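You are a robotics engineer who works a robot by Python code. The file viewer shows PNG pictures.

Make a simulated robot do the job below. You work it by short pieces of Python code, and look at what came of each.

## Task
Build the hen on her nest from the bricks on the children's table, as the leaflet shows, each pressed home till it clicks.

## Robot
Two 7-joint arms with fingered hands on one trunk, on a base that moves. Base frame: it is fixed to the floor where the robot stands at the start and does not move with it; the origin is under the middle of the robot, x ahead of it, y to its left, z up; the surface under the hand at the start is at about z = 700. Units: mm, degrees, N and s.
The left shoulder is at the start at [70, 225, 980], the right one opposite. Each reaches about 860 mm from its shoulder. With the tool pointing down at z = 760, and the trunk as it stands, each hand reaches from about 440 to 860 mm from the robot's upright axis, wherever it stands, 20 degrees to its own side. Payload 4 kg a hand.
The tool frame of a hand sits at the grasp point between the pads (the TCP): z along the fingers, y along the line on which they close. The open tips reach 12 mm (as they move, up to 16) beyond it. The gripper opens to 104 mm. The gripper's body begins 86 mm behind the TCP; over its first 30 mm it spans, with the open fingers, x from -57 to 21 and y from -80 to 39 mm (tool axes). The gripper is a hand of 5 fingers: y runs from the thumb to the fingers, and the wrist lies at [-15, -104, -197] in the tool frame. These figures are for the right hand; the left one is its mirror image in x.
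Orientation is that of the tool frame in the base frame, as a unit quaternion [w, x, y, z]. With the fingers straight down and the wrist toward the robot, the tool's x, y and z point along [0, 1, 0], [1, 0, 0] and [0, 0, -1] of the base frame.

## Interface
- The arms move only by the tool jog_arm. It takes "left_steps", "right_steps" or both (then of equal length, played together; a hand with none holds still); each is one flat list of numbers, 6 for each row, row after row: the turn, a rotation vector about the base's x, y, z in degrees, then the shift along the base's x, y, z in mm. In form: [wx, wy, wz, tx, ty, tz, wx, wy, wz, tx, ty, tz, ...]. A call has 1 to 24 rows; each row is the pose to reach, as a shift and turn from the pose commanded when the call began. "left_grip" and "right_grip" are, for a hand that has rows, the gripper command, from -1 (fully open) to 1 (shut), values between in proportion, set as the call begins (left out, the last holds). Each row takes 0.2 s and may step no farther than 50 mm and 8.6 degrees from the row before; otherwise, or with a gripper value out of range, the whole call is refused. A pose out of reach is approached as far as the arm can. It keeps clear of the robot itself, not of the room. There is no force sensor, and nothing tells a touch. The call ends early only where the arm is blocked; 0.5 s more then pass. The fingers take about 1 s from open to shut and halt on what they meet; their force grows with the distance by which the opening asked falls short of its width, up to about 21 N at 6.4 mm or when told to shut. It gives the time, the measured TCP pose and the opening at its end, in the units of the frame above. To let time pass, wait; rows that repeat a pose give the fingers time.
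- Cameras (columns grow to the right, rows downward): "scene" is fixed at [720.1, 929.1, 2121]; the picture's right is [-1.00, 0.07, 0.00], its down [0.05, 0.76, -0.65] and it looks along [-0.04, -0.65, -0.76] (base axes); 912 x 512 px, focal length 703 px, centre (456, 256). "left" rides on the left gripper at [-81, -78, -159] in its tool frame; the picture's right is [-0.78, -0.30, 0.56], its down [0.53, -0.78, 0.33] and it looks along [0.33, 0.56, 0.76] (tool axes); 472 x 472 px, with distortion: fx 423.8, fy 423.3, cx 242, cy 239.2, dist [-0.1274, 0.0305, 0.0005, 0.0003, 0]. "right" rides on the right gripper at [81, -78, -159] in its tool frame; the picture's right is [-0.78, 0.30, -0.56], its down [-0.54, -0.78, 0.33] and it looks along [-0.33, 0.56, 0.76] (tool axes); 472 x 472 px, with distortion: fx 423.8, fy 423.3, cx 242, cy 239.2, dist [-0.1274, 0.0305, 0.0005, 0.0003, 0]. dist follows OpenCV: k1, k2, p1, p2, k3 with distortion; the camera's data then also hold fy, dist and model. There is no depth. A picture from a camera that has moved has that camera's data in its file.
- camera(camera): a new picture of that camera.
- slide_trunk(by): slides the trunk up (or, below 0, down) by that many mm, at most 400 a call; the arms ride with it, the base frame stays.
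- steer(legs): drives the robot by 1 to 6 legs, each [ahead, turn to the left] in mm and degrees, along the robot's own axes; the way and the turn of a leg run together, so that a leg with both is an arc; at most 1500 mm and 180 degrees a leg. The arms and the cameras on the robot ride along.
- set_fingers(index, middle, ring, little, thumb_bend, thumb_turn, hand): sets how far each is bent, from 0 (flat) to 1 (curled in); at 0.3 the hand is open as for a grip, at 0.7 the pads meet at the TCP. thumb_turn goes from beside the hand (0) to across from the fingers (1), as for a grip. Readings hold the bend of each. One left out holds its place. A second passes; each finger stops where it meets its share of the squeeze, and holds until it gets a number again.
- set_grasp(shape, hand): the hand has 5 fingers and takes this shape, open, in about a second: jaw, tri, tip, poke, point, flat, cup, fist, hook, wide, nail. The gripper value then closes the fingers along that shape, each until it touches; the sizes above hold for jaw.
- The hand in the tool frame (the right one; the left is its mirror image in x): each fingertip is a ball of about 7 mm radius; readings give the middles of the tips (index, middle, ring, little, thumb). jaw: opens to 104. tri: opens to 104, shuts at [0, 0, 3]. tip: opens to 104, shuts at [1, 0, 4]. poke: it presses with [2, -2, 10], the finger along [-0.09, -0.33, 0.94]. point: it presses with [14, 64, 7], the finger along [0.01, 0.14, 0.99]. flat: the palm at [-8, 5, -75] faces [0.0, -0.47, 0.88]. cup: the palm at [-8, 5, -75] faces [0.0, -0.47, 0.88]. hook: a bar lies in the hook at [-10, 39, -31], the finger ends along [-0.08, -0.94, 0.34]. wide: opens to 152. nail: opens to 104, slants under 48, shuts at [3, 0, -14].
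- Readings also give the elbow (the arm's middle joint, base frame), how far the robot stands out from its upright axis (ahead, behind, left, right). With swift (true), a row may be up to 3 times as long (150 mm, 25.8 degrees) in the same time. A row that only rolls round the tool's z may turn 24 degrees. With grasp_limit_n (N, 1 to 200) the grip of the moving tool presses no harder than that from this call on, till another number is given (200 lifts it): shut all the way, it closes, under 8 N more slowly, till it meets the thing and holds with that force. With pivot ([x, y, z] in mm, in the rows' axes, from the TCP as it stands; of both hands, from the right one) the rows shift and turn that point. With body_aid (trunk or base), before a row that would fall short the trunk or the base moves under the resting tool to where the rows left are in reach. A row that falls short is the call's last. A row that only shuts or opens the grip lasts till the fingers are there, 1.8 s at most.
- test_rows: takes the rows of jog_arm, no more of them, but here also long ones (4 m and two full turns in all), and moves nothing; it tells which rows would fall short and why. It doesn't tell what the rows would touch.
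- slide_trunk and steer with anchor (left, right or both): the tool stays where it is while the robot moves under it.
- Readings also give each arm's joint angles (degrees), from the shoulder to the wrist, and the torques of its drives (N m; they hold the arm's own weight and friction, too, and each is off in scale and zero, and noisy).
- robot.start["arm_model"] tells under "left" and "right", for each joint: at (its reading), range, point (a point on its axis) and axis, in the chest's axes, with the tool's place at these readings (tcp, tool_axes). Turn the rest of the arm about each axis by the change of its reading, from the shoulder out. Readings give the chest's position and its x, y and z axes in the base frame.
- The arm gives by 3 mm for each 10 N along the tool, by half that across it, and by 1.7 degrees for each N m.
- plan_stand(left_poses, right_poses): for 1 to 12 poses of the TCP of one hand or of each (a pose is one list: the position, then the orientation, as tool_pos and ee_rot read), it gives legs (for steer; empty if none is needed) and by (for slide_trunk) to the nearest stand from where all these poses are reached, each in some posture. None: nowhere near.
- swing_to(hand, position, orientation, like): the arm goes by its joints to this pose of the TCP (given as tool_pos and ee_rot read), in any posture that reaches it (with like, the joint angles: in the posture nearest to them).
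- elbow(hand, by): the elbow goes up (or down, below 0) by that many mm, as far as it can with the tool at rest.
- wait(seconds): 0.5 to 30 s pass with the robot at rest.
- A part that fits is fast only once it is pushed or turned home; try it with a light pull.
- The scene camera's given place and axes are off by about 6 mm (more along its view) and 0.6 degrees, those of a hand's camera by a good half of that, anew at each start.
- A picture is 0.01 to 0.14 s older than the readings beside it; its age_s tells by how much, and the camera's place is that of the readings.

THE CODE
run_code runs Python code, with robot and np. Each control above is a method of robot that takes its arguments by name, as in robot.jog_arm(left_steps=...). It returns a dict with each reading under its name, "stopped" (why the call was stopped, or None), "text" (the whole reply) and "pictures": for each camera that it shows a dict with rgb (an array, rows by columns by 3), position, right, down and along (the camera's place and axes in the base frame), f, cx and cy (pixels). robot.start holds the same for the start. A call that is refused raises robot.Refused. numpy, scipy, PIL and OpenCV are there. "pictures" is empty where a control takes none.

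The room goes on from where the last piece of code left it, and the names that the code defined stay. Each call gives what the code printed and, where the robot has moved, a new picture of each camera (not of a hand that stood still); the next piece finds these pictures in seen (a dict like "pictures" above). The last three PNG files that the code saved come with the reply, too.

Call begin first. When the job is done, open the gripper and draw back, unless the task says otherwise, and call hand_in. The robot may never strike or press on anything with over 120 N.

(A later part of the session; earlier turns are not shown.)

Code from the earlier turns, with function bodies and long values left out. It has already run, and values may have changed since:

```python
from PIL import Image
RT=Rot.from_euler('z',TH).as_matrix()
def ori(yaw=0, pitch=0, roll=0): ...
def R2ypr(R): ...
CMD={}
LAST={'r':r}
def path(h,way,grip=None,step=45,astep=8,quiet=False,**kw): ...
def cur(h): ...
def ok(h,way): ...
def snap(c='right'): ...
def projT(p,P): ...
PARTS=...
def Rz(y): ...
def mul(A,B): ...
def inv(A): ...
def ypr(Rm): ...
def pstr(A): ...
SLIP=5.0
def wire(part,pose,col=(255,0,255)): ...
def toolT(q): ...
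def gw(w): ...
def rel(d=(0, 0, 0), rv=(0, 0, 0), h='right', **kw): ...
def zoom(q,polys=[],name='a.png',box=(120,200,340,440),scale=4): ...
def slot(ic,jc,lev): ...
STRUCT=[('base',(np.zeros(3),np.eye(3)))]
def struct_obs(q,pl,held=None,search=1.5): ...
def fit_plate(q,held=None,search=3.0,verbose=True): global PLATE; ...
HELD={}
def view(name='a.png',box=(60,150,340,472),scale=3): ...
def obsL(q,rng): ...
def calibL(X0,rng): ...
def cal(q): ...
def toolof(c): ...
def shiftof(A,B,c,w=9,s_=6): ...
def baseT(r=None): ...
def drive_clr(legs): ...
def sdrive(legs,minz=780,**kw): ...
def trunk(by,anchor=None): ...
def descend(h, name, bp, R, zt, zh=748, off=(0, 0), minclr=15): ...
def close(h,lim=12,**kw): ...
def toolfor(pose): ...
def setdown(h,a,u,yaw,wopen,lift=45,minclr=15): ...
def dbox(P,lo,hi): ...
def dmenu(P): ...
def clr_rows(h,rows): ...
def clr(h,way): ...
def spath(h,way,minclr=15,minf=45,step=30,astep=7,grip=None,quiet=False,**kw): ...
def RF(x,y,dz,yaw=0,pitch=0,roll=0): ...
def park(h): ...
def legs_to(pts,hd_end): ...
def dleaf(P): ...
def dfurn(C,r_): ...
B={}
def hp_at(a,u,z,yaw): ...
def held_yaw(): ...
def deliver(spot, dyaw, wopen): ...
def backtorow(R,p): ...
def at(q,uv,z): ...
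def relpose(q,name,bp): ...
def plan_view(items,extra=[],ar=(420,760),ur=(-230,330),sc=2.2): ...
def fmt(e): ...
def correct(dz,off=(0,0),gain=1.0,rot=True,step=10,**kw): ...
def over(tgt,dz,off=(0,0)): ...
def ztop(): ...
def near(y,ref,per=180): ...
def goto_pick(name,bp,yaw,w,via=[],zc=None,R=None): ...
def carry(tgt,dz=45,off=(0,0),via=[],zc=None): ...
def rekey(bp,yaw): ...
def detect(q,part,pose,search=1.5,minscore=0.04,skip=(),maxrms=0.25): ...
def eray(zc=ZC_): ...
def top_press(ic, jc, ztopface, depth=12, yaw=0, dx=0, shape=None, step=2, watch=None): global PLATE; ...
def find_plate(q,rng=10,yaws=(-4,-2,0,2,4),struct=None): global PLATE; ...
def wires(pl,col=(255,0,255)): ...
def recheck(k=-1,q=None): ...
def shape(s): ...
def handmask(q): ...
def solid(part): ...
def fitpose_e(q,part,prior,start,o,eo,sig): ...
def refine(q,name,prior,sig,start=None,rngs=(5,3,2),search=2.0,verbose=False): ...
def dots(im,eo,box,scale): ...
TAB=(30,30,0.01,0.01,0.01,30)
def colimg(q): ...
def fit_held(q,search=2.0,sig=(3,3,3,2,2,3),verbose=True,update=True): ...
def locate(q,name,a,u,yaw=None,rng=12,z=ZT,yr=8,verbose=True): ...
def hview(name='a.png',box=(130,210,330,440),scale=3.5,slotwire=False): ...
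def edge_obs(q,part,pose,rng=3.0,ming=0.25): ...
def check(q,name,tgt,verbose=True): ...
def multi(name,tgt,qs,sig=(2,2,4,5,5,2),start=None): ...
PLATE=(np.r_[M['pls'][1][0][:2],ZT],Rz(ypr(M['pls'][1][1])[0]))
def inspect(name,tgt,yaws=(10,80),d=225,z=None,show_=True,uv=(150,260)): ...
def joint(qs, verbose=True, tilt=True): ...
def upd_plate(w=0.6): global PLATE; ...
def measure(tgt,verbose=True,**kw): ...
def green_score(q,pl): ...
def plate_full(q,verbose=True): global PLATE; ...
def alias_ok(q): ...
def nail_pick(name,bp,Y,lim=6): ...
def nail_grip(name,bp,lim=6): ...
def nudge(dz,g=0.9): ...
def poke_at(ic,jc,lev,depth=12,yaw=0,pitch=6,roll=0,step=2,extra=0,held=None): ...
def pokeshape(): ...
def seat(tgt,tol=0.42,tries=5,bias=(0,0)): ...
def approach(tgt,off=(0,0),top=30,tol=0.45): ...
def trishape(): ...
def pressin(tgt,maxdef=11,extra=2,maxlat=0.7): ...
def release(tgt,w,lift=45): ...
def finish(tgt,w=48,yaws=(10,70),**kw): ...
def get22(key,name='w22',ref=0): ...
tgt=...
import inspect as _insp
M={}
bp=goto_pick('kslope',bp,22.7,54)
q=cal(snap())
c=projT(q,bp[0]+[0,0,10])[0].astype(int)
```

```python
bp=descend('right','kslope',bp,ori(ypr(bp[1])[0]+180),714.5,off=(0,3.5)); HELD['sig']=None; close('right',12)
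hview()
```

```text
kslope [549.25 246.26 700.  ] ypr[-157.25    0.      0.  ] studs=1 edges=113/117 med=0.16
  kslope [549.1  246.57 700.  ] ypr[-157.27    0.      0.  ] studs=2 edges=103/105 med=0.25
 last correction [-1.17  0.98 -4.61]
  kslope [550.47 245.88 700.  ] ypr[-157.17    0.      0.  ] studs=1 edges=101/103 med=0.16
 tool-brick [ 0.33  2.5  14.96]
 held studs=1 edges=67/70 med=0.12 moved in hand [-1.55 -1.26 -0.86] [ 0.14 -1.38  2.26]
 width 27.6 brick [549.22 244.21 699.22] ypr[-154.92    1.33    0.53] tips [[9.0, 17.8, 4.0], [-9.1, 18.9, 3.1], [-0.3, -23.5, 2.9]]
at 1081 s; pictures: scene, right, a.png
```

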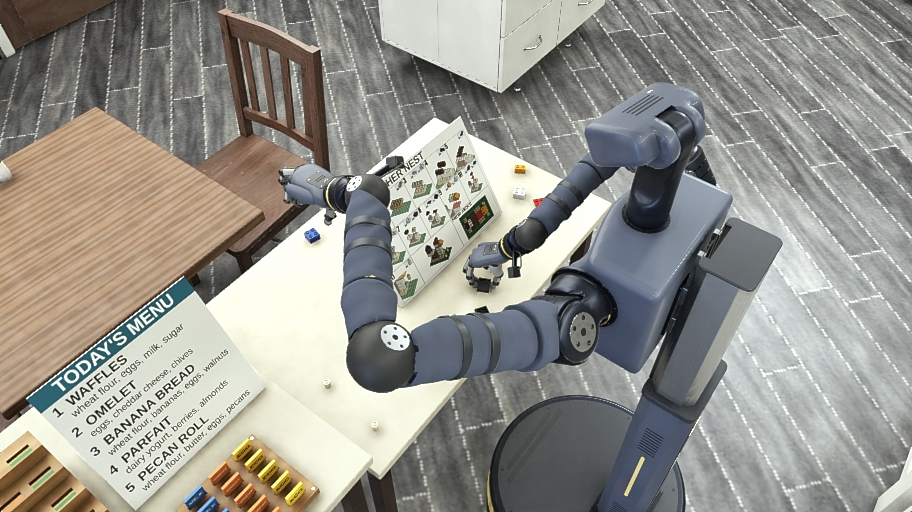

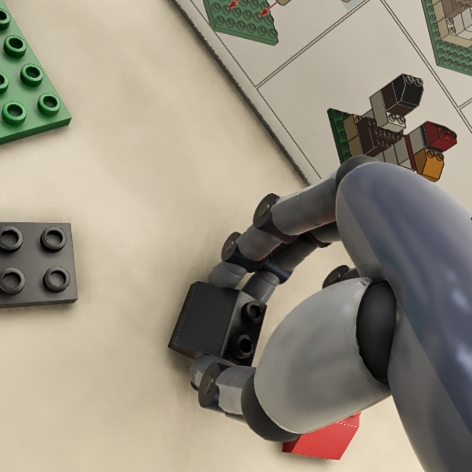

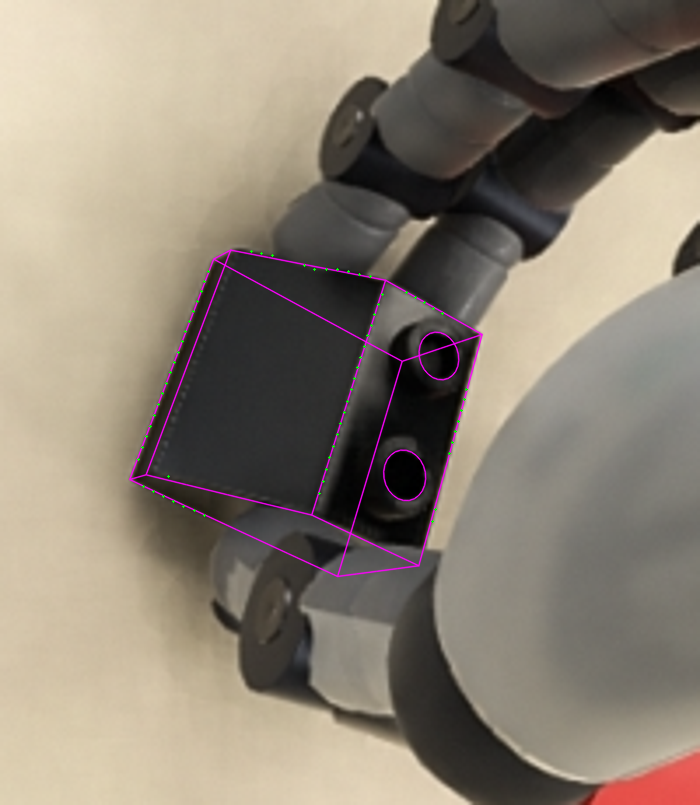

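```python
rel([0,0,24],step=8,quiet=True); q=cal(snap()); hp=fit_held(q,search=3); print(pstr(hp))
spath('right',[(np.r_[560,250,770],ori(70)),(np.r_[570,255,770],ori(130))],quiet=True)
q=cal(snap()); hp=fit_held(q,search=3); print(pstr(hp)); M.update(q=q,hp=hp,T=hp)
B['kslope']=setdown('right',572,256,-42,48)
```

```text
held studs=1 edges=69/90 med=0.14 moved in hand [ 0.39 -0.47 -0.54] [-0.1   0.08 -0.63]
[547.94 243.98 723.03] ypr[-155.15    1.25    0.58]
 held studs=2 edges=61/74 med=0.30 moved in hand [-0.17  0.13 -0.56] [0.28 0.8  0.51]
[570.85 254.27 751.73] ypr[-47.53   2.07   0.19]
 held studs=1 edges=56/61 med=0.17 moved in hand [0.16 0.18 0.92] [-0.01  0.06  2.5 ]
 before [573.96 257.12 706.82] ypr[-39.82   0.33  -0.13]
  kslope [573.18 256.52 700.  ] ypr[-42.01  -0.     0.  ] studs=0 edges=102/105 med=0.19
at 1091 s; pictures: scene, right
```

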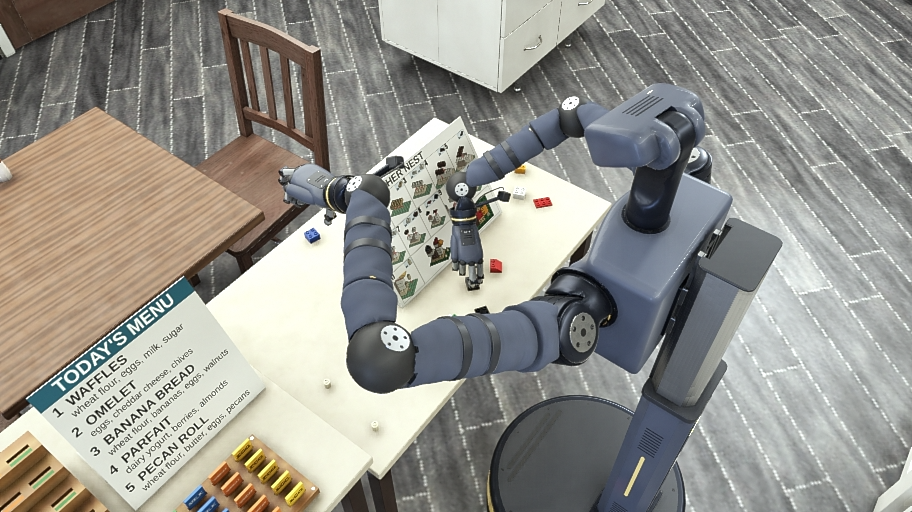

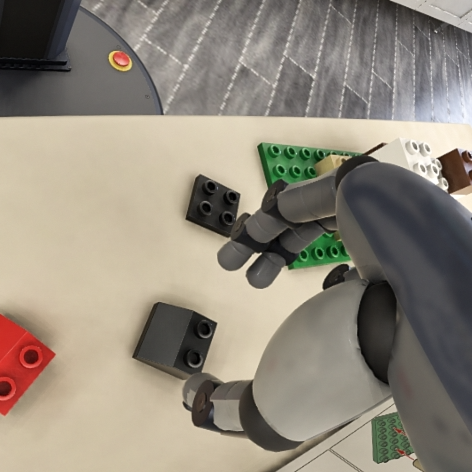

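```python
spath('right',[(np.r_[565,245,800],None),(np.r_[560,200,800],ori(70))],quiet=True)
spath('right',[(np.r_[560,180,800],ori(20))],quiet=True)
q=cal(snap()); zoom(q,[],'b.png',(60,220,300,460),3); QR=q
bp=goto_pick('kslope',B['kslope'],-42,54,zc=800)
bp=descend('right','kslope',bp,ori(ypr(bp[1])[0]),715.5,off=(0,3.5)); HELD['sig']=None; close('right',15)
hview()
```

```text
kslope [573.91 255.46 700.  ] ypr[-41.2  -0.   -0. ] studs=2 edges=118/128 med=0.27
  kslope [574.09 256.06 700.  ] ypr[-41.29  -0.    -0.  ] studs=1 edges=114/145 med=0.29
  kslope [573.01 255.9  700.  ] ypr[-41.03   0.    -0.  ] studs=2 edges=106/133 med=0.40
 last correction [-0.26  0.39 -3.41]
  kslope [574.2  254.93 700.  ] ypr[-41.6   0.   -0. ] studs=2 edges=96/137 med=0.34
 tool-brick [-0.72  4.22 16.96]
 held studs=1 edges=61/92 med=0.35 moved in hand [-2.72  3.34  2.77] [-1.73  0.71  2.62]
 width 24.2 brick [571.37 258.4  703.06] ypr[-38.97  -0.57  -1.78] tips [[8.6, 17.4, 4.9], [-8.5, 19.4, 3.8], [-0.1, -24.1, 3.0]]
at 1104 s; pictures: scene, right, b.png, a.png
```

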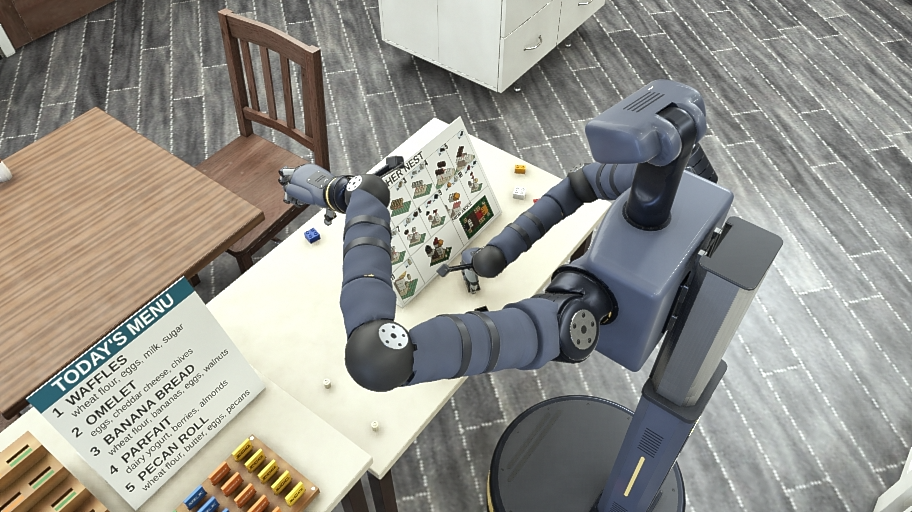

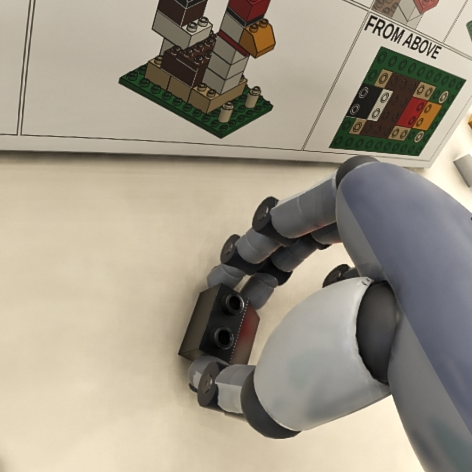

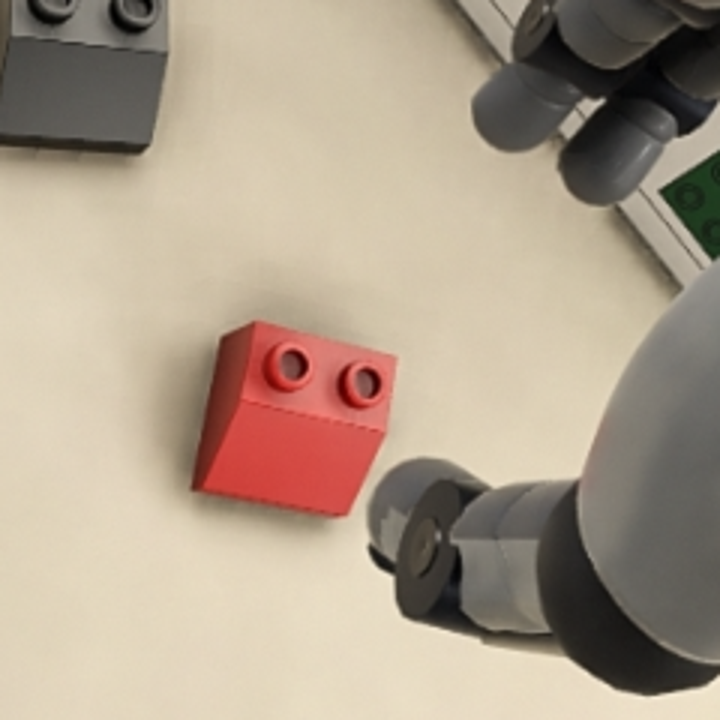

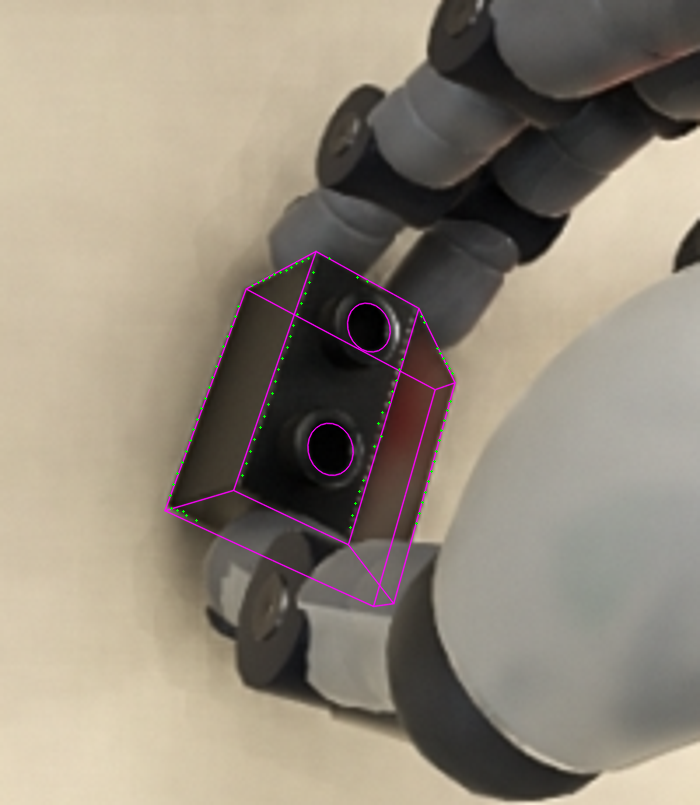

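```python
q=M['q']; b=refine(q,'kslope',(np.r_[M['hp'][0][:2],700],Rz(-40)),TAB,verbose=True)
q2=dict(q); q2['rgb']=(255*(q['rgb']/255.)**0.5).astype(np.uint8)
box=(165,270,275,390)
Image.fromarray(np.hstack([zoom(q2,[],None,box,6),dots(zoom(q2,wire(PARTS['kslope'],b),None,box,6),M['eo'],np.array(box),6)])).save('a.png')
```

```text
  kslope [571.74 256.96 700.  ] ypr[-38.95  -0.    -0.  ] studs=2 edges=61/76 med=0.26
at 1104 s; pictures: a.png
```

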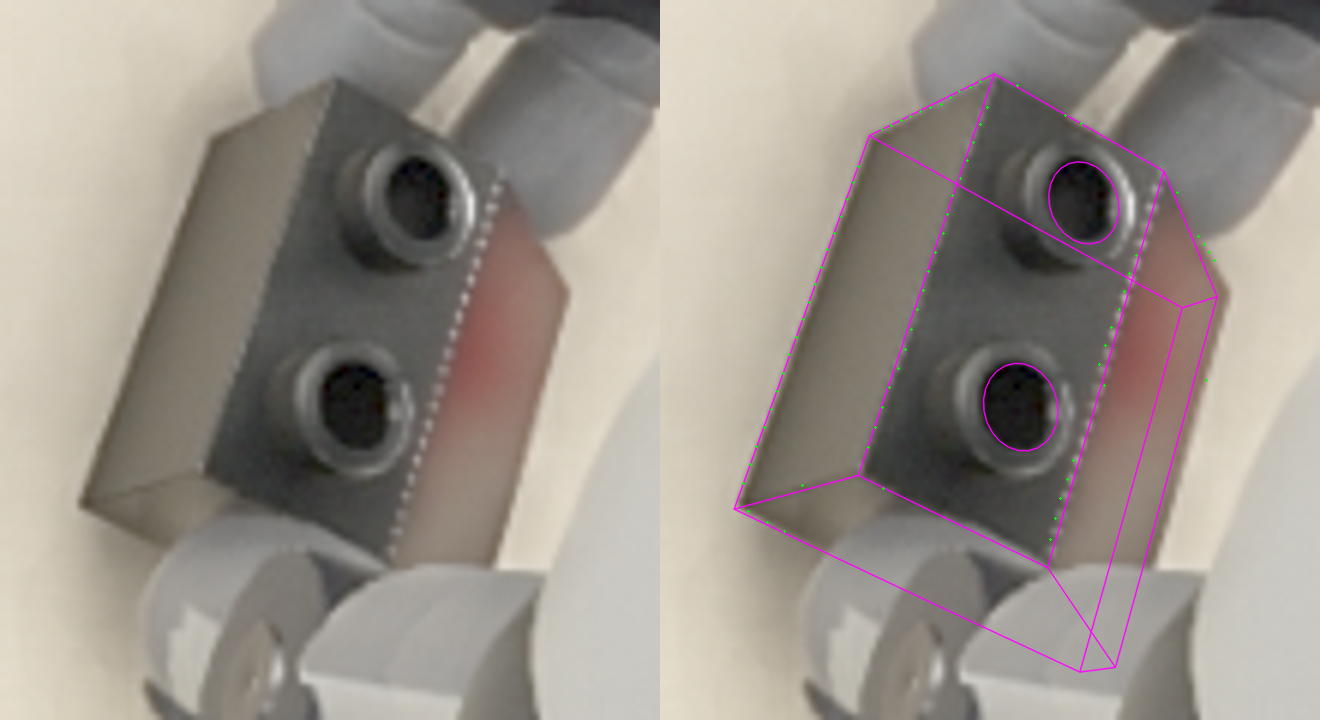

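```python
print(SLIP)
P=at(QR,(60+300/3,220+420/3),712); print(P)
```

```text
5.0
[557.66 173.34]
at 1104 s; pictures: none, as the robot has not moved
```

```python
rs=locate(QR,'rslope',557,173,rng=10)
print(pstr(rs))
```

```text
  rslope [559.13 165.01 700.  ] ypr[168.95   0.     0.  ] studs=1 edges=26/54 med=0.83
[559.13 165.01 700.  ] ypr[168.95   0.     0.  ]
at 1104 s; pictures: none, as the robot has not moved
```

```python
s1=at(QR,(60+291/3,220+362/3),723.7); s2=at(QR,(60+366/3,220+381/3),723.7); print(s1,s2,np.linalg.norm(s1-s2))
yy=np.degrees(np.arctan2(*(s1-s2)[::-1])); c0=(s1+s2)/2+(Rz(yy)@[0,8,0])[:2]; print(yy,c0)
rs=(np.r_[c0,700],Rz(yy)); qk=M['q']; bk=b
for SLIP in (4,5,6,6.5,7,7.5,8,9):
    print('SLIP',SLIP); r1=refine(QR,'rslope',rs,TAB,verbose=True); r2=refine(qk,'kslope',bk,TAB,verbose=True); r3=refine(qk,'kslope',bk,(3,3,3,2,2,3),verbose=True)
SLIP=6.4
r1=refine(QR,'rslope',rs,TAB,verbose=True)
box=(115,315,205,405)
Image.fromarray(np.hstack([zoom(QR,[],None,box,7),dots(zoom(QR,wire(PARTS['rslope'],r1),None,box,7),M['eo'],np.array(box),7)])).save('a.png')
```

```text
[559.59 185.02] [568.49 171.54] 16.15174241818988
123.44052977815862 [557.36 173.87]
SLIP 4
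  rslope [557.93 173.33 700.  ] ypr[125.14  -0.    -0.  ] studs=2 edges=111/143 med=0.43
  kslope [571.72 256.99 700.  ] ypr[-38.98  -0.    -0.  ] studs=2 edges=60/73 med=0.22
  kslope [571.12 259.6  705.2 ] ypr[-38.91  -0.88  -2.51] studs=1 edges=57/91 med=0.43
SLIP 5
  rslope [557.9  173.39 700.  ] ypr[124.79  -0.    -0.  ] studs=2 edges=116/141 med=0.44
  kslope [571.73 256.93 700.  ] ypr[-39.03  -0.    -0.  ] studs=2 edges=65/79 med=0.17
  kslope [571.37 258.41 703.07] ypr[-38.96  -0.56  -1.78] studs=1 edges=62/92 med=0.36
SLIP 6
  rslope [557.85 173.43 700.  ] ypr[124.51  -0.    -0.  ] studs=2 edges=125/139 med=0.41
  kslope [571.73 256.82 700.  ] ypr[-39.06  -0.    -0.  ] studs=2 edges=69/92 med=0.22
  kslope [571.57 257.38 701.13] ypr[-39.03  -0.13  -1.07] studs=1 edges=73/93 med=0.24
SLIP 6.5
  rslope [557.82 173.43 700.  ] ypr[124.36  -0.    -0.  ] studs=2 edges=125/136 med=0.41
  kslope [571.72 256.87 700.  ] ypr[-39.05  -0.    -0.  ] studs=2 edges=80/92 med=0.19
  kslope [571.71 256.81 700.07] ypr[-39.09  -0.4   -0.79] studs=2 edges=77/90 med=0.21
SLIP 7
  rslope [557.77 173.42 700.  ] ypr[124.18  -0.    -0.  ] studs=2 edges=128/134 med=0.37
  kslope [571.73 256.99 700.  ] ypr[-38.98  -0.    -0.  ] studs=2 edges=79/90 med=0.16
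  kslope [571.8  256.39 699.21] ypr[-39.03  -0.3   -0.35] studs=2 edges=83/92 med=0.11
SLIP 7.5
  rslope [557.73 173.43 700.  ] ypr[124.07  -0.    -0.  ] studs=2 edges=128/134 med=0.35
  kslope [571.73 257.1  700.  ] ypr[-39.06   0.    -0.  ] studs=2 edges=78/90 med=0.38
  kslope [571.89 255.98 698.35] ypr[-38.98  -0.24   0.09] studs=2 edges=89/92 med=0.12
SLIP 8
  rslope [557.7  173.44 700.  ] ypr[124.22  -0.    -0.  ] studs=2 edges=131/139 med=0.36
  kslope [571.71 257.16 700.  ] ypr[-39.16   0.    -0.  ] studs=2 edges=71/92 med=0.51
  kslope [571.97 255.58 697.5 ] ypr[-38.94  -0.13   0.54] studs=2 edges=90/93 med=0.13
SLIP 9
  rslope [557.65 173.44 700.  ] ypr[124.23   0.    -0.  ] studs=2 edges=132/140 med=0.37
  kslope [571.69 257.06 700.  ] ypr[-39.15   0.    -0.  ] studs=2 edges=62/78 med=0.31
  kslope [572.21 254.34 695.25] ypr[-39.43   1.17   1.15] studs=2 edges=83/89 med=0.14
  rslope [557.82 173.43 700.  ] ypr[124.38  -0.    -0.  ] studs=2 edges=127/138 med=0.40
at 1104 s; pictures: a.png
```

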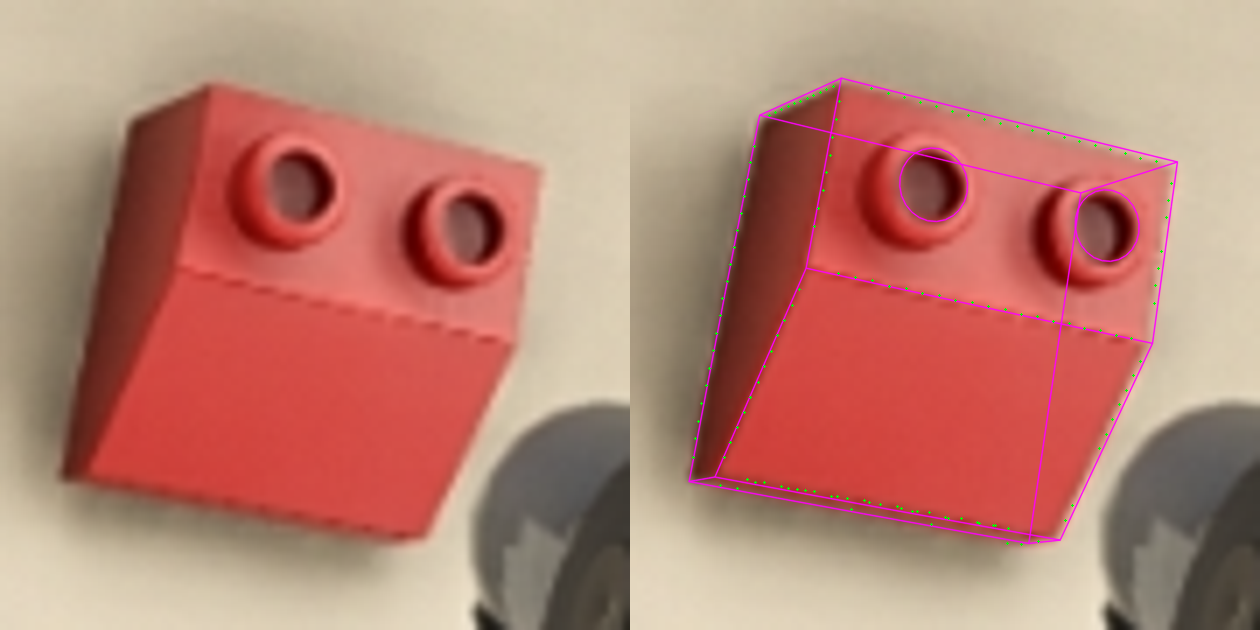

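```python
SLIP=6.8; B['rslope']=r1
HELD['pose']=mul(inv(toolT(qk)),refine(qk,'kslope',bk,(3,3,1,1,1,3),verbose=True))
tgt=slot(0.5,2.5,12)
carry(tgt,dz=35)
measure(tgt); measure(tgt); hview(slotwire=True); print(alias_ok(M['q']),M['st'])
```

```text
kslope [571.75 256.61 699.63] ypr[-39.05  -0.3   -0.51] studs=2 edges=80/90 med=0.15
 xy(0.69,-1.55) dz=34.13 ypr[-0.7 -0.1 -1.1] n=1 defl[-0.1 -0.1 -0.4] slip[-0.1  0.9 -0.2] plate[-0.4  0.4]-7.5
 xy(0.73,-1.58) dz=34.08 ypr[-0.7 -0.2 -1.1] n=1 defl[-0.1 -0.1 -0.4] slip[-0.   0.   0.1] plate[-0.2  0.2]-7.5
True (1, 0.11692532413946444, 88, 92)
at 1108 s; pictures: scene, right, a.png
```

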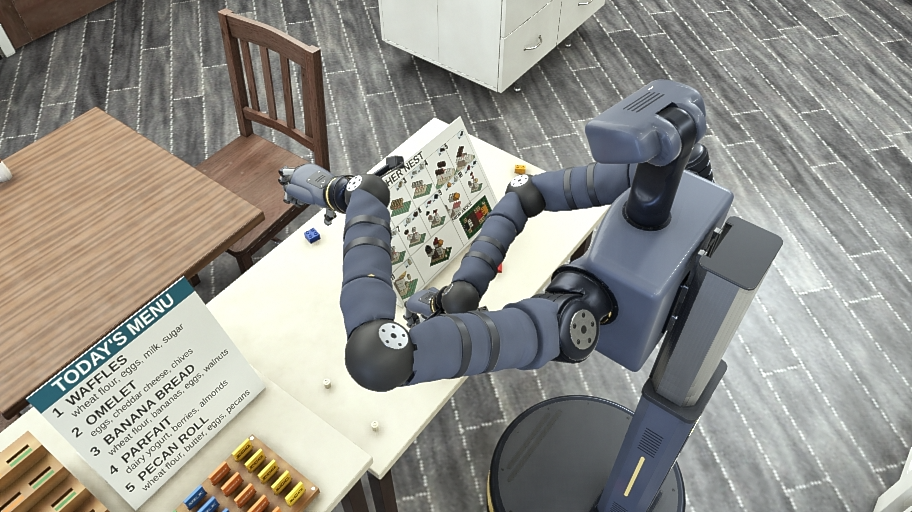

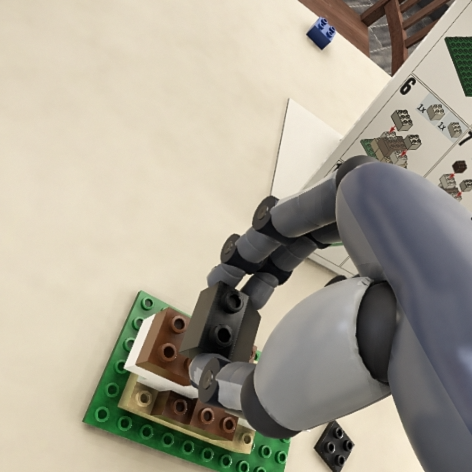

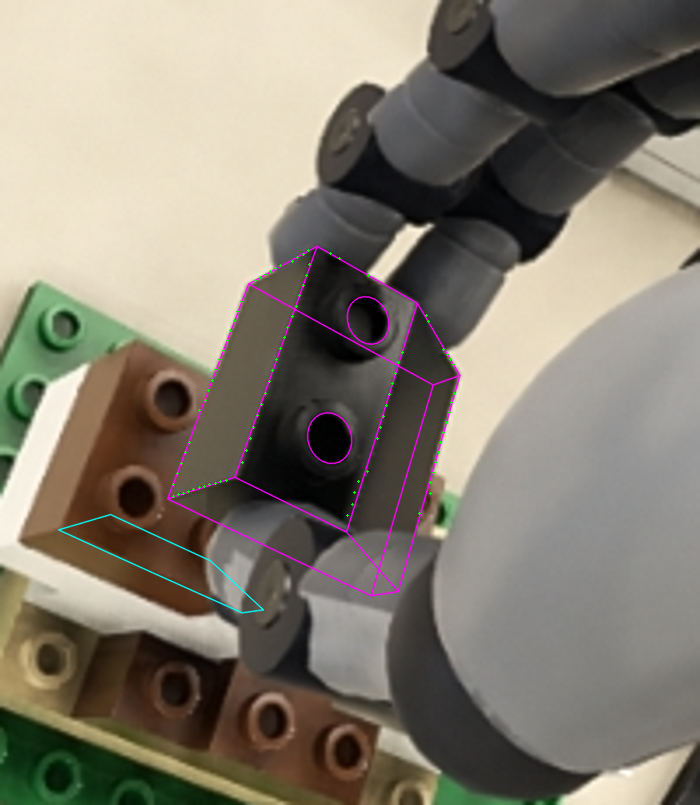

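```python
HELD['sig']=(1.5,1.5,1.0,1,1,1.5)
res=approach(tgt); print(res,M['st']); hview(slotwire=True)
```

```text
xy(0.70,-1.58) dz=34.09 ypr[-0.7 -0.2 -1.1] n=1 defl[-0.1 -0.1 -0.4] slip[ 0. -0. -0.] plate[-0.1  0.1]-7.5
  above xy(0.22,-0.35) dz=7.07 ypr[ 0.3  0.3 -0.5] n 2
  contact xy(-1.26,1.65) dz=4.08 ypr[-0.9  1.9 -2.2] n 2 ray-corrected [-0.91  1.24] give 4.5
  lifted xy(-1.25,0.76) dz=4.11 ypr[-0.9  1.9 -1.9]
  contact xy(-1.15,0.89) dz=3.80 ypr[-0.8  1.7 -1.9] n 2 ray-corrected [-0.93  0.62] give 0.8
  lifted xy(-1.10,0.82) dz=5.06 ypr[-0.6  1.6 -1.5]
  contact xy(-1.12,0.95) dz=3.83 ypr[-0.8  1.4 -2.2] n 2 ray-corrected [-0.88  0.67] give 1.1
  lifted xy(-1.07,0.72) dz=4.98 ypr[-0.8  1.7 -1.3]
  contact xy(-1.30,1.20) dz=3.90 ypr[-1.   1.5 -2. ] n 2 ray-corrected [-1.04  0.88] give 1.6
  lifted xy(-1.30,1.08) dz=4.91 ypr[-0.6  1.2 -1.4]
  contact xy(-1.34,1.28) dz=4.31 ypr[-0.7  1.1 -1.6] n 1 ray-corrected [-0.89  0.75] give 1.1
  lifted xy(-1.12,0.85) dz=4.94 ypr[-0.9  1.4 -1.3]
False (2, 0.2993319276999673, 87, 97)
at 1131 s; pictures: scene, right, a.png
```

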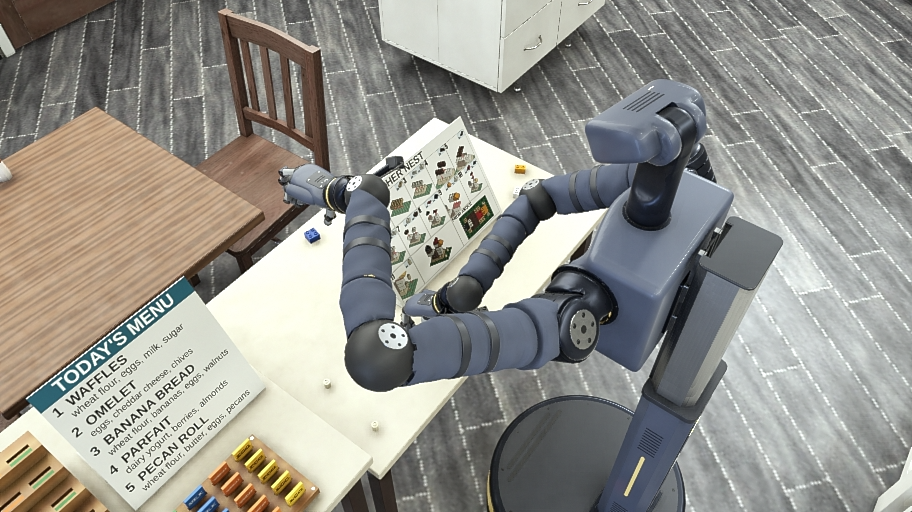

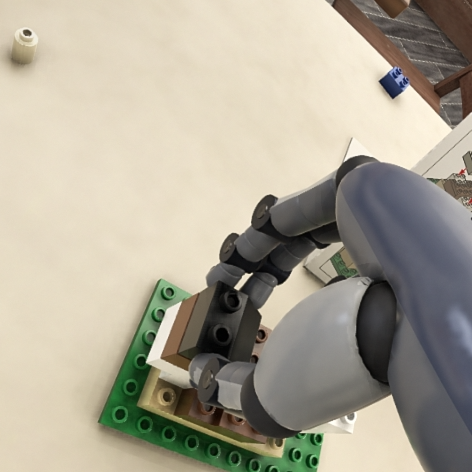

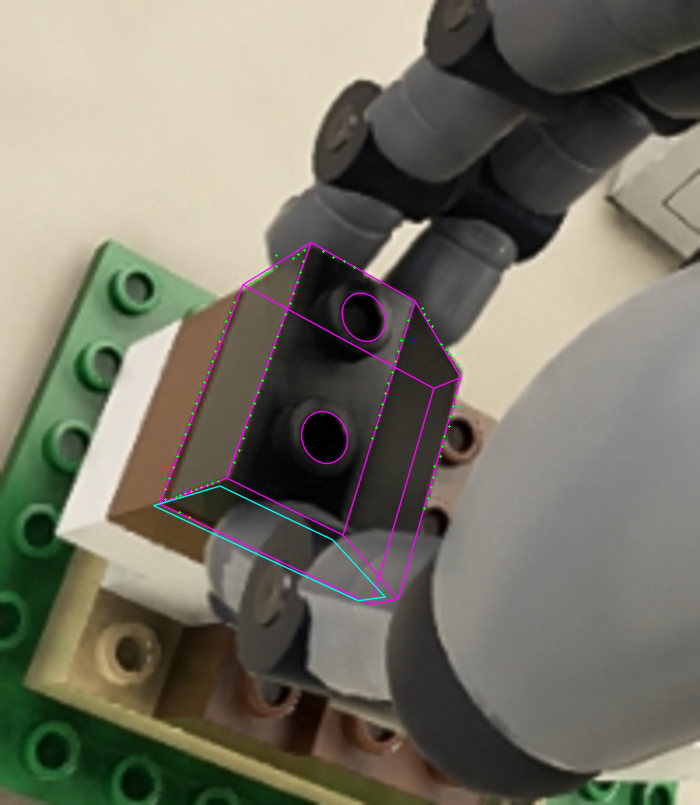

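```python
print(PLATE[0],ypr(PLATE[1]),cur('right'),R2ypr(CMD['right'][1]),M['df'],M['df0']); print(fmt(M['e'])); print(M['pl'][0],ypr(M['pl'][1])); print(HELD['pose'][0])
q=M['q']; q2=dict(q); q2['rgb']=(255*(q['rgb']/255.)**0.6).astype(np.uint8); box=(135,265,275,405)
Image.fromarray(np.hstack([zoom(q2,[],None,box,5),zoom(q2,wire(PARTS['kslope'],M['hp'])+wire(PARTS['b22'],mul(M['pl'],STRUCT[-1][1]),(0,255,255)),None,box,5)])).save('a.png')
```

```text
[546.48 436.81 700.  ] [5.82 0.   0.  ] [541.67 502.01 804.52] [ 4.01 -0.41  1.68] [ 1.12  1.29 -1.66] [ 0.97  1.36 -1.22]
xy(-1.12,0.85) dz=4.94 ypr[-0.9  1.4 -1.3]
[547.04 436.83 701.21] [ 5.82 -0.17  0.15]
[-2.46 -3.68 13.31]
at 1131 s; pictures: a.png
```

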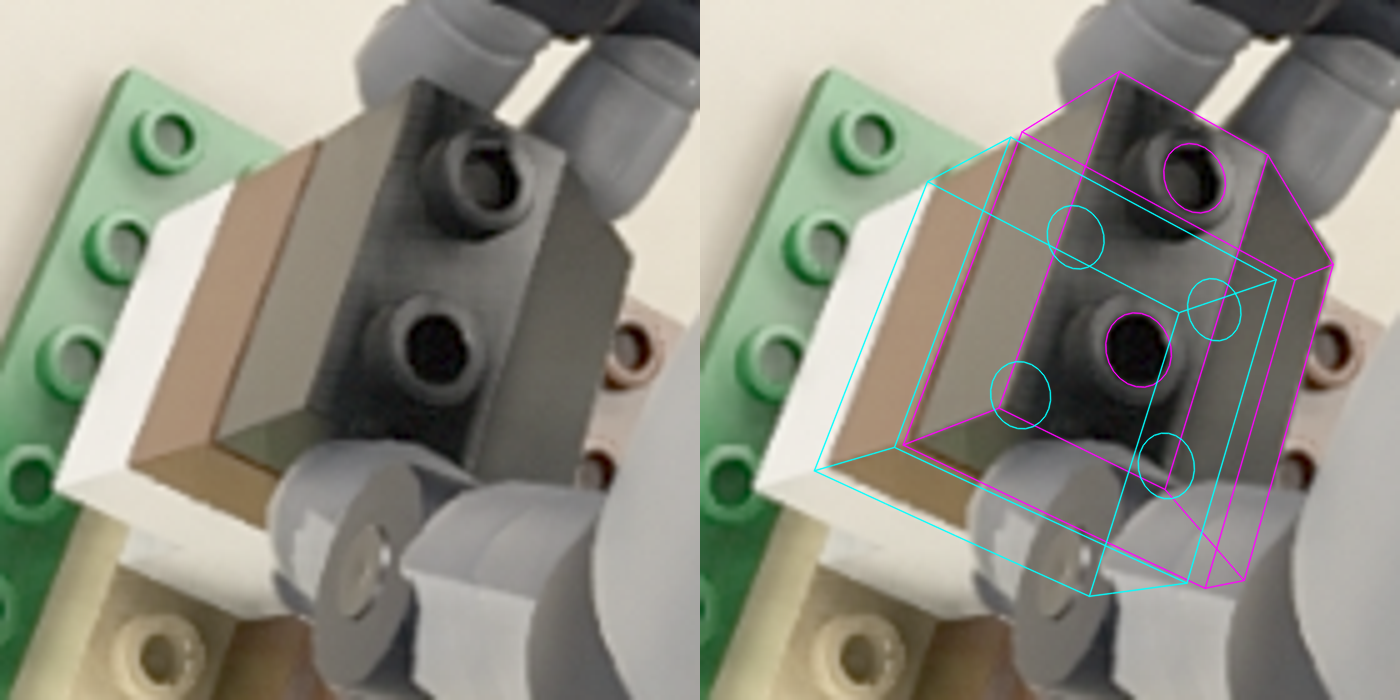

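```python
rel([0,0,-1.0],quiet=True)
# slide the model back: plate from its present pose to about its starting pose
P0=PLATE; P1=(np.array([528.,450,700]),Rz(-5.0))
c0=cur('right'); R0=RT.T@CMD['right'][1]
for k in range(1,5):
    f=k/4; Pk=(P0[0]+(P1[0]-P0[0])*f,Rz(ypr(P0[1])[0]+(ypr(P1[1])[0]-ypr(P0[1])[0])*f))
    tk=mul(mul(Pk,inv(P0)),(c0,R0))
    path('right',[(tk[0],RT@tk[1])],step=3,astep=1.5,quiet=True)
    PLATE=Pk; e=measure(tgt)
print(PLATE[0],ypr(PLATE[1]),alias_ok(M['q']))
```

```text
xy(-1.13,1.01) dz=4.38 ypr[-1.   1.5 -1.5] n=2 defl[ 0.5  1.5 -2.1] slip[-0.8  0.4 -0. ] plate[ 3.7 -0.6]6.2
 xy(-1.29,0.84) dz=4.56 ypr[-1.1  1.4 -1.5] n=2 defl[ 1.6  0.5 -0.7] slip[0.  0.1 0. ] plate[ 5.4 -1. ]4.0
 xy(-1.19,0.86) dz=4.71 ypr[-1.1  1.5 -1.5] n=2 defl[ 1.8  1.8 -0.3] slip[ 0.2 -0.4  0.4] plate[3.4 0.1]-0.2
 xy(-1.30,0.80) dz=4.49 ypr[-1.1  1.4 -1.4] n=2 defl[ 1.1  0.7 -0.2] slip[-0.1 -0.1  0. ] plate[ 2.5 -1.1]-3.0
[530.54 448.88 700.  ] [-2.98  0.    0.  ] True
at 1135 s; pictures: scene, right
```

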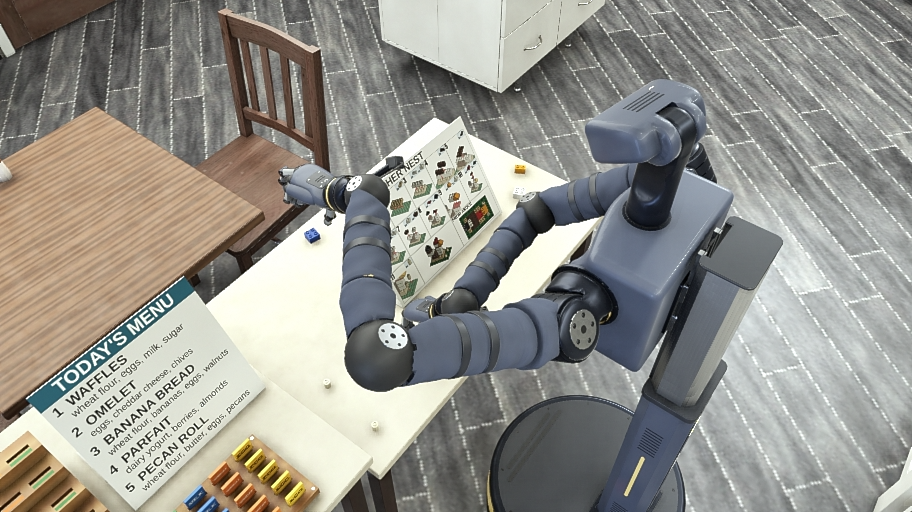

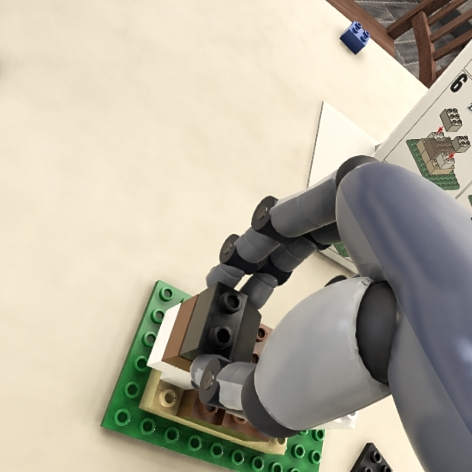

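```python
for k in range(3):
    rel([0,0,-2.2],quiet=True); e=measure(tgt)
M['df0']=np.array([0,0,-1.0])
release(tgt,48)
e=inspect('kslope',tgt,(-30,20,70)); print(PLATE[0],ypr(PLATE[1]))
```

```text
xy(-1.17,1.00) dz=3.94 ypr[-1.1  1.6 -1.6] n=2 defl[0.9 0.9 0.2] slip[-0.1  0.1  0.1] plate[-0.8 -0.6]-3.3
 xy(-1.24,0.91) dz=3.82 ypr[-1.1  1.6 -1.6] n=2 defl[1.5 0.6 1.7] slip[ 0.1 -0.1 -0. ] plate[ 0.4 -0.3]-3.3
 xy(-1.17,1.23) dz=3.48 ypr[-1.1  1.5 -2. ] n=2 defl[1.3 1.2 3.1] slip[-0.2  0.  -0.5] plate[-0.1  0. ]-3.4
right hand would fall short: row 2, 3 (row 2: the arm would meet the robot's body; short by 11.0 mm and 6.0 degrees; no clear posture reaches the last pose from here; it does with the base -100.0 mm ahead and 0.0 to the left; it does with the tool turned by [14.0, 4.0, 0.0] degrees about the base axes; with body_aid the robot looks for a place from which the rows are in reach)
right fingertips at the last pose, as now bent (base frame): [[715.0, 26.0, 832.0], [698.0, 21.0, 832.0], [672.0, 53.0, 892.0], [661.0, 51.0, 898.0], [689.0, 84.0, 832.0]]
Traceback (most recent call last):
  File "code139", line 5, in <module>
    e=inspect('kslope',tgt,(-30,20,70)); print(PLATE[0],ypr(PLATE[1]))
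  File "code101", line 8, in inspect
    spath('right',[(np.r_[c[:2],zc],None),(np.r_[p[:2],zc],R),(p,R)],quiet=True,step=20); qs.append(cal(snap()))
    ~~~~~^^^^^^^^^^^^^^^^^^^^^^^^^^^^^^^^^^^^^^^^^^^^^^^^^^^^^^^^^^^^^^^^^^^^^^^^^^^^^^^
  File "code44", line 19, in spath
    if not ok(h,way): raise RuntimeError('not in reach')
                      ^^^^^^^^^^^^^^^^^^^^^^^^^^^^^^^^^^
RuntimeError: not in reach
at 1140 s; pictures: scene, right
```

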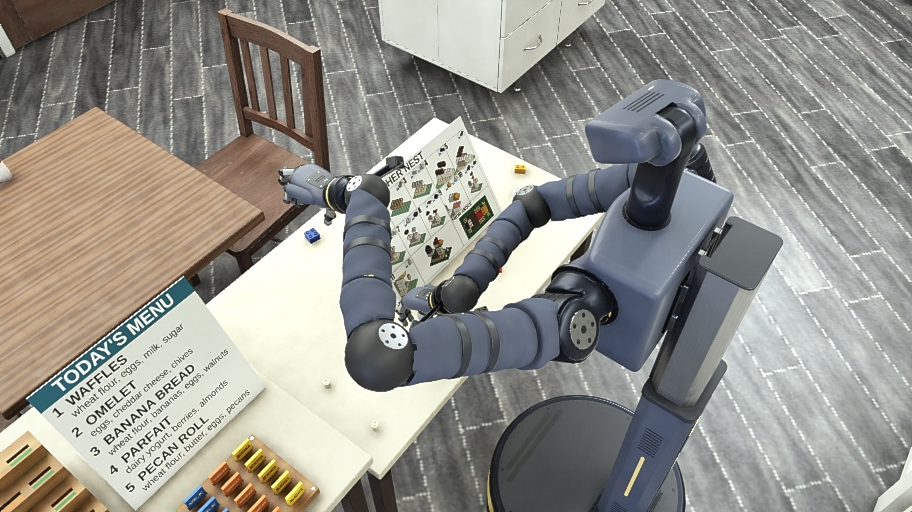

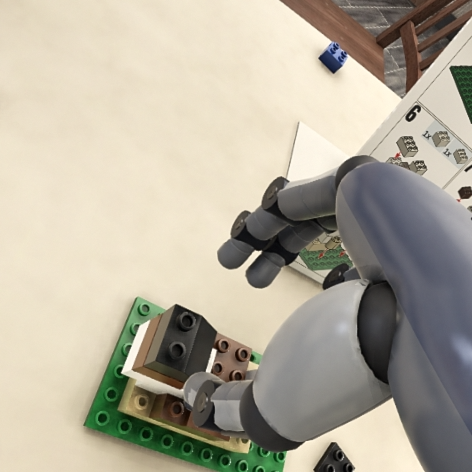

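```python
STRUCT.append(('kslope',tgt))
e=inspect('kslope',tgt,(0,45,85)); print(PLATE[0],ypr(PLATE[1])); joint(M['qs'])
```

```text
multi kslope xy(-0.37,-0.20) dz=1.86 ypr[-0.4  2.  -4. ] studs=[0, 0, 0] gaps at corner studs [2.7  1.57 2.14 1.02] res=0.80
[530.22 447.19 700.  ] [-3.26  0.    0.  ]
  1 tan     n= 3 dz=0.11±0.52 tilt=(0.4,-0.5)
  3 tan     n= 3 dz=-0.39±0.31 tilt=(-0.5,-0.5)
  7 b13     n= 3 dz=0.41±0.26 tilt=(0.2,-0.6)
  8 bpl     n=16 dz=0.01±0.17 tilt=(-0.2,-0.1)
  9 w23     n= 4 dz=-0.30±0.34 tilt=(-0.5,-0.0)
  11 w22     n= 8 dz=-0.12±0.29 tilt=(-0.4,-0.4)
  rms px 0.088
at 1146 s; pictures: scene, right, a.png
```

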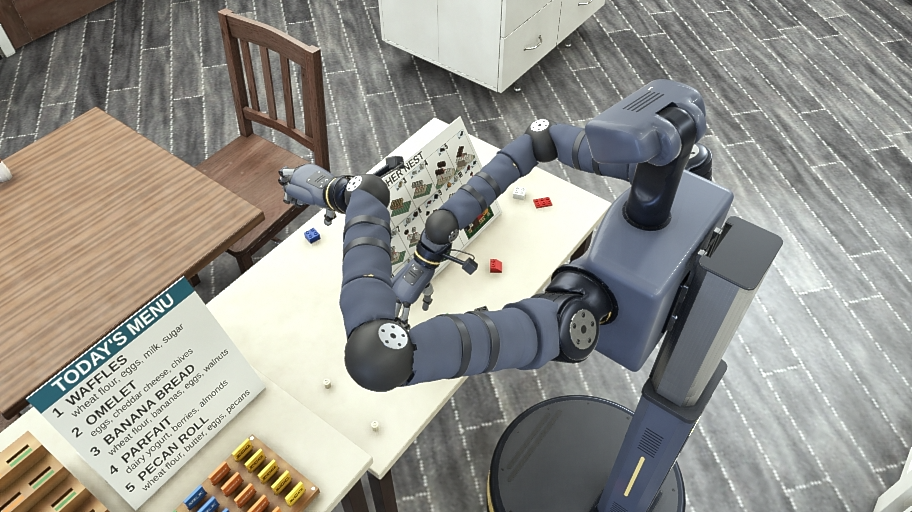

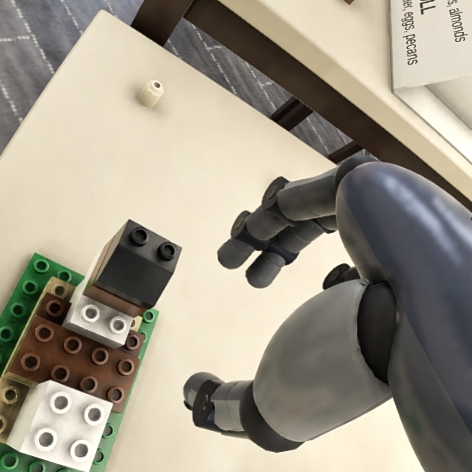

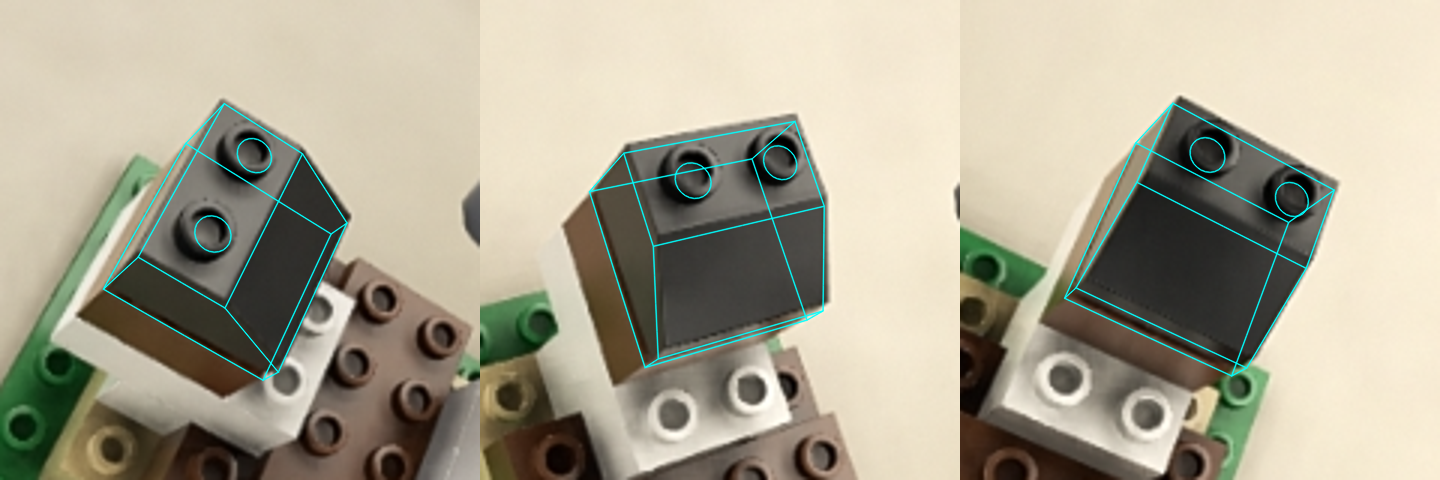

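```python
pokeshape()
poke_at(0.36,2.5,15,depth=8.5,extra=3,yaw=15)
e=inspect('kslope',tgt,(0,45,85)); print(PLATE[0],ypr(PLATE[1]))
```

```text
poke (height/give): 2.9/0.8 0.6/0.4 -1.9/-0.1 -2.7/1.2 -2.7/3.1 -3.4/4.4 -5.1/4.8 -5.2/6.7 -5.2/8.7 xy [-0.5 -0.5] [0.3 1.1] tip [1.2, -0.7, 3.1] plate moved [0.9 0.6] [-0.6  1. ]
 multi kslope xy(-0.67,1.39) dz=-0.12 ypr[ 0.2 -0.4 -1.6] studs=[0, 1, 1] gaps at corner studs [ 0.05 -0.39  0.15 -0.29] res=0.48
[529.28 449.3  700.  ] [-3.63  0.    0.  ]
at 1166 s; pictures: scene, right, a.png
```

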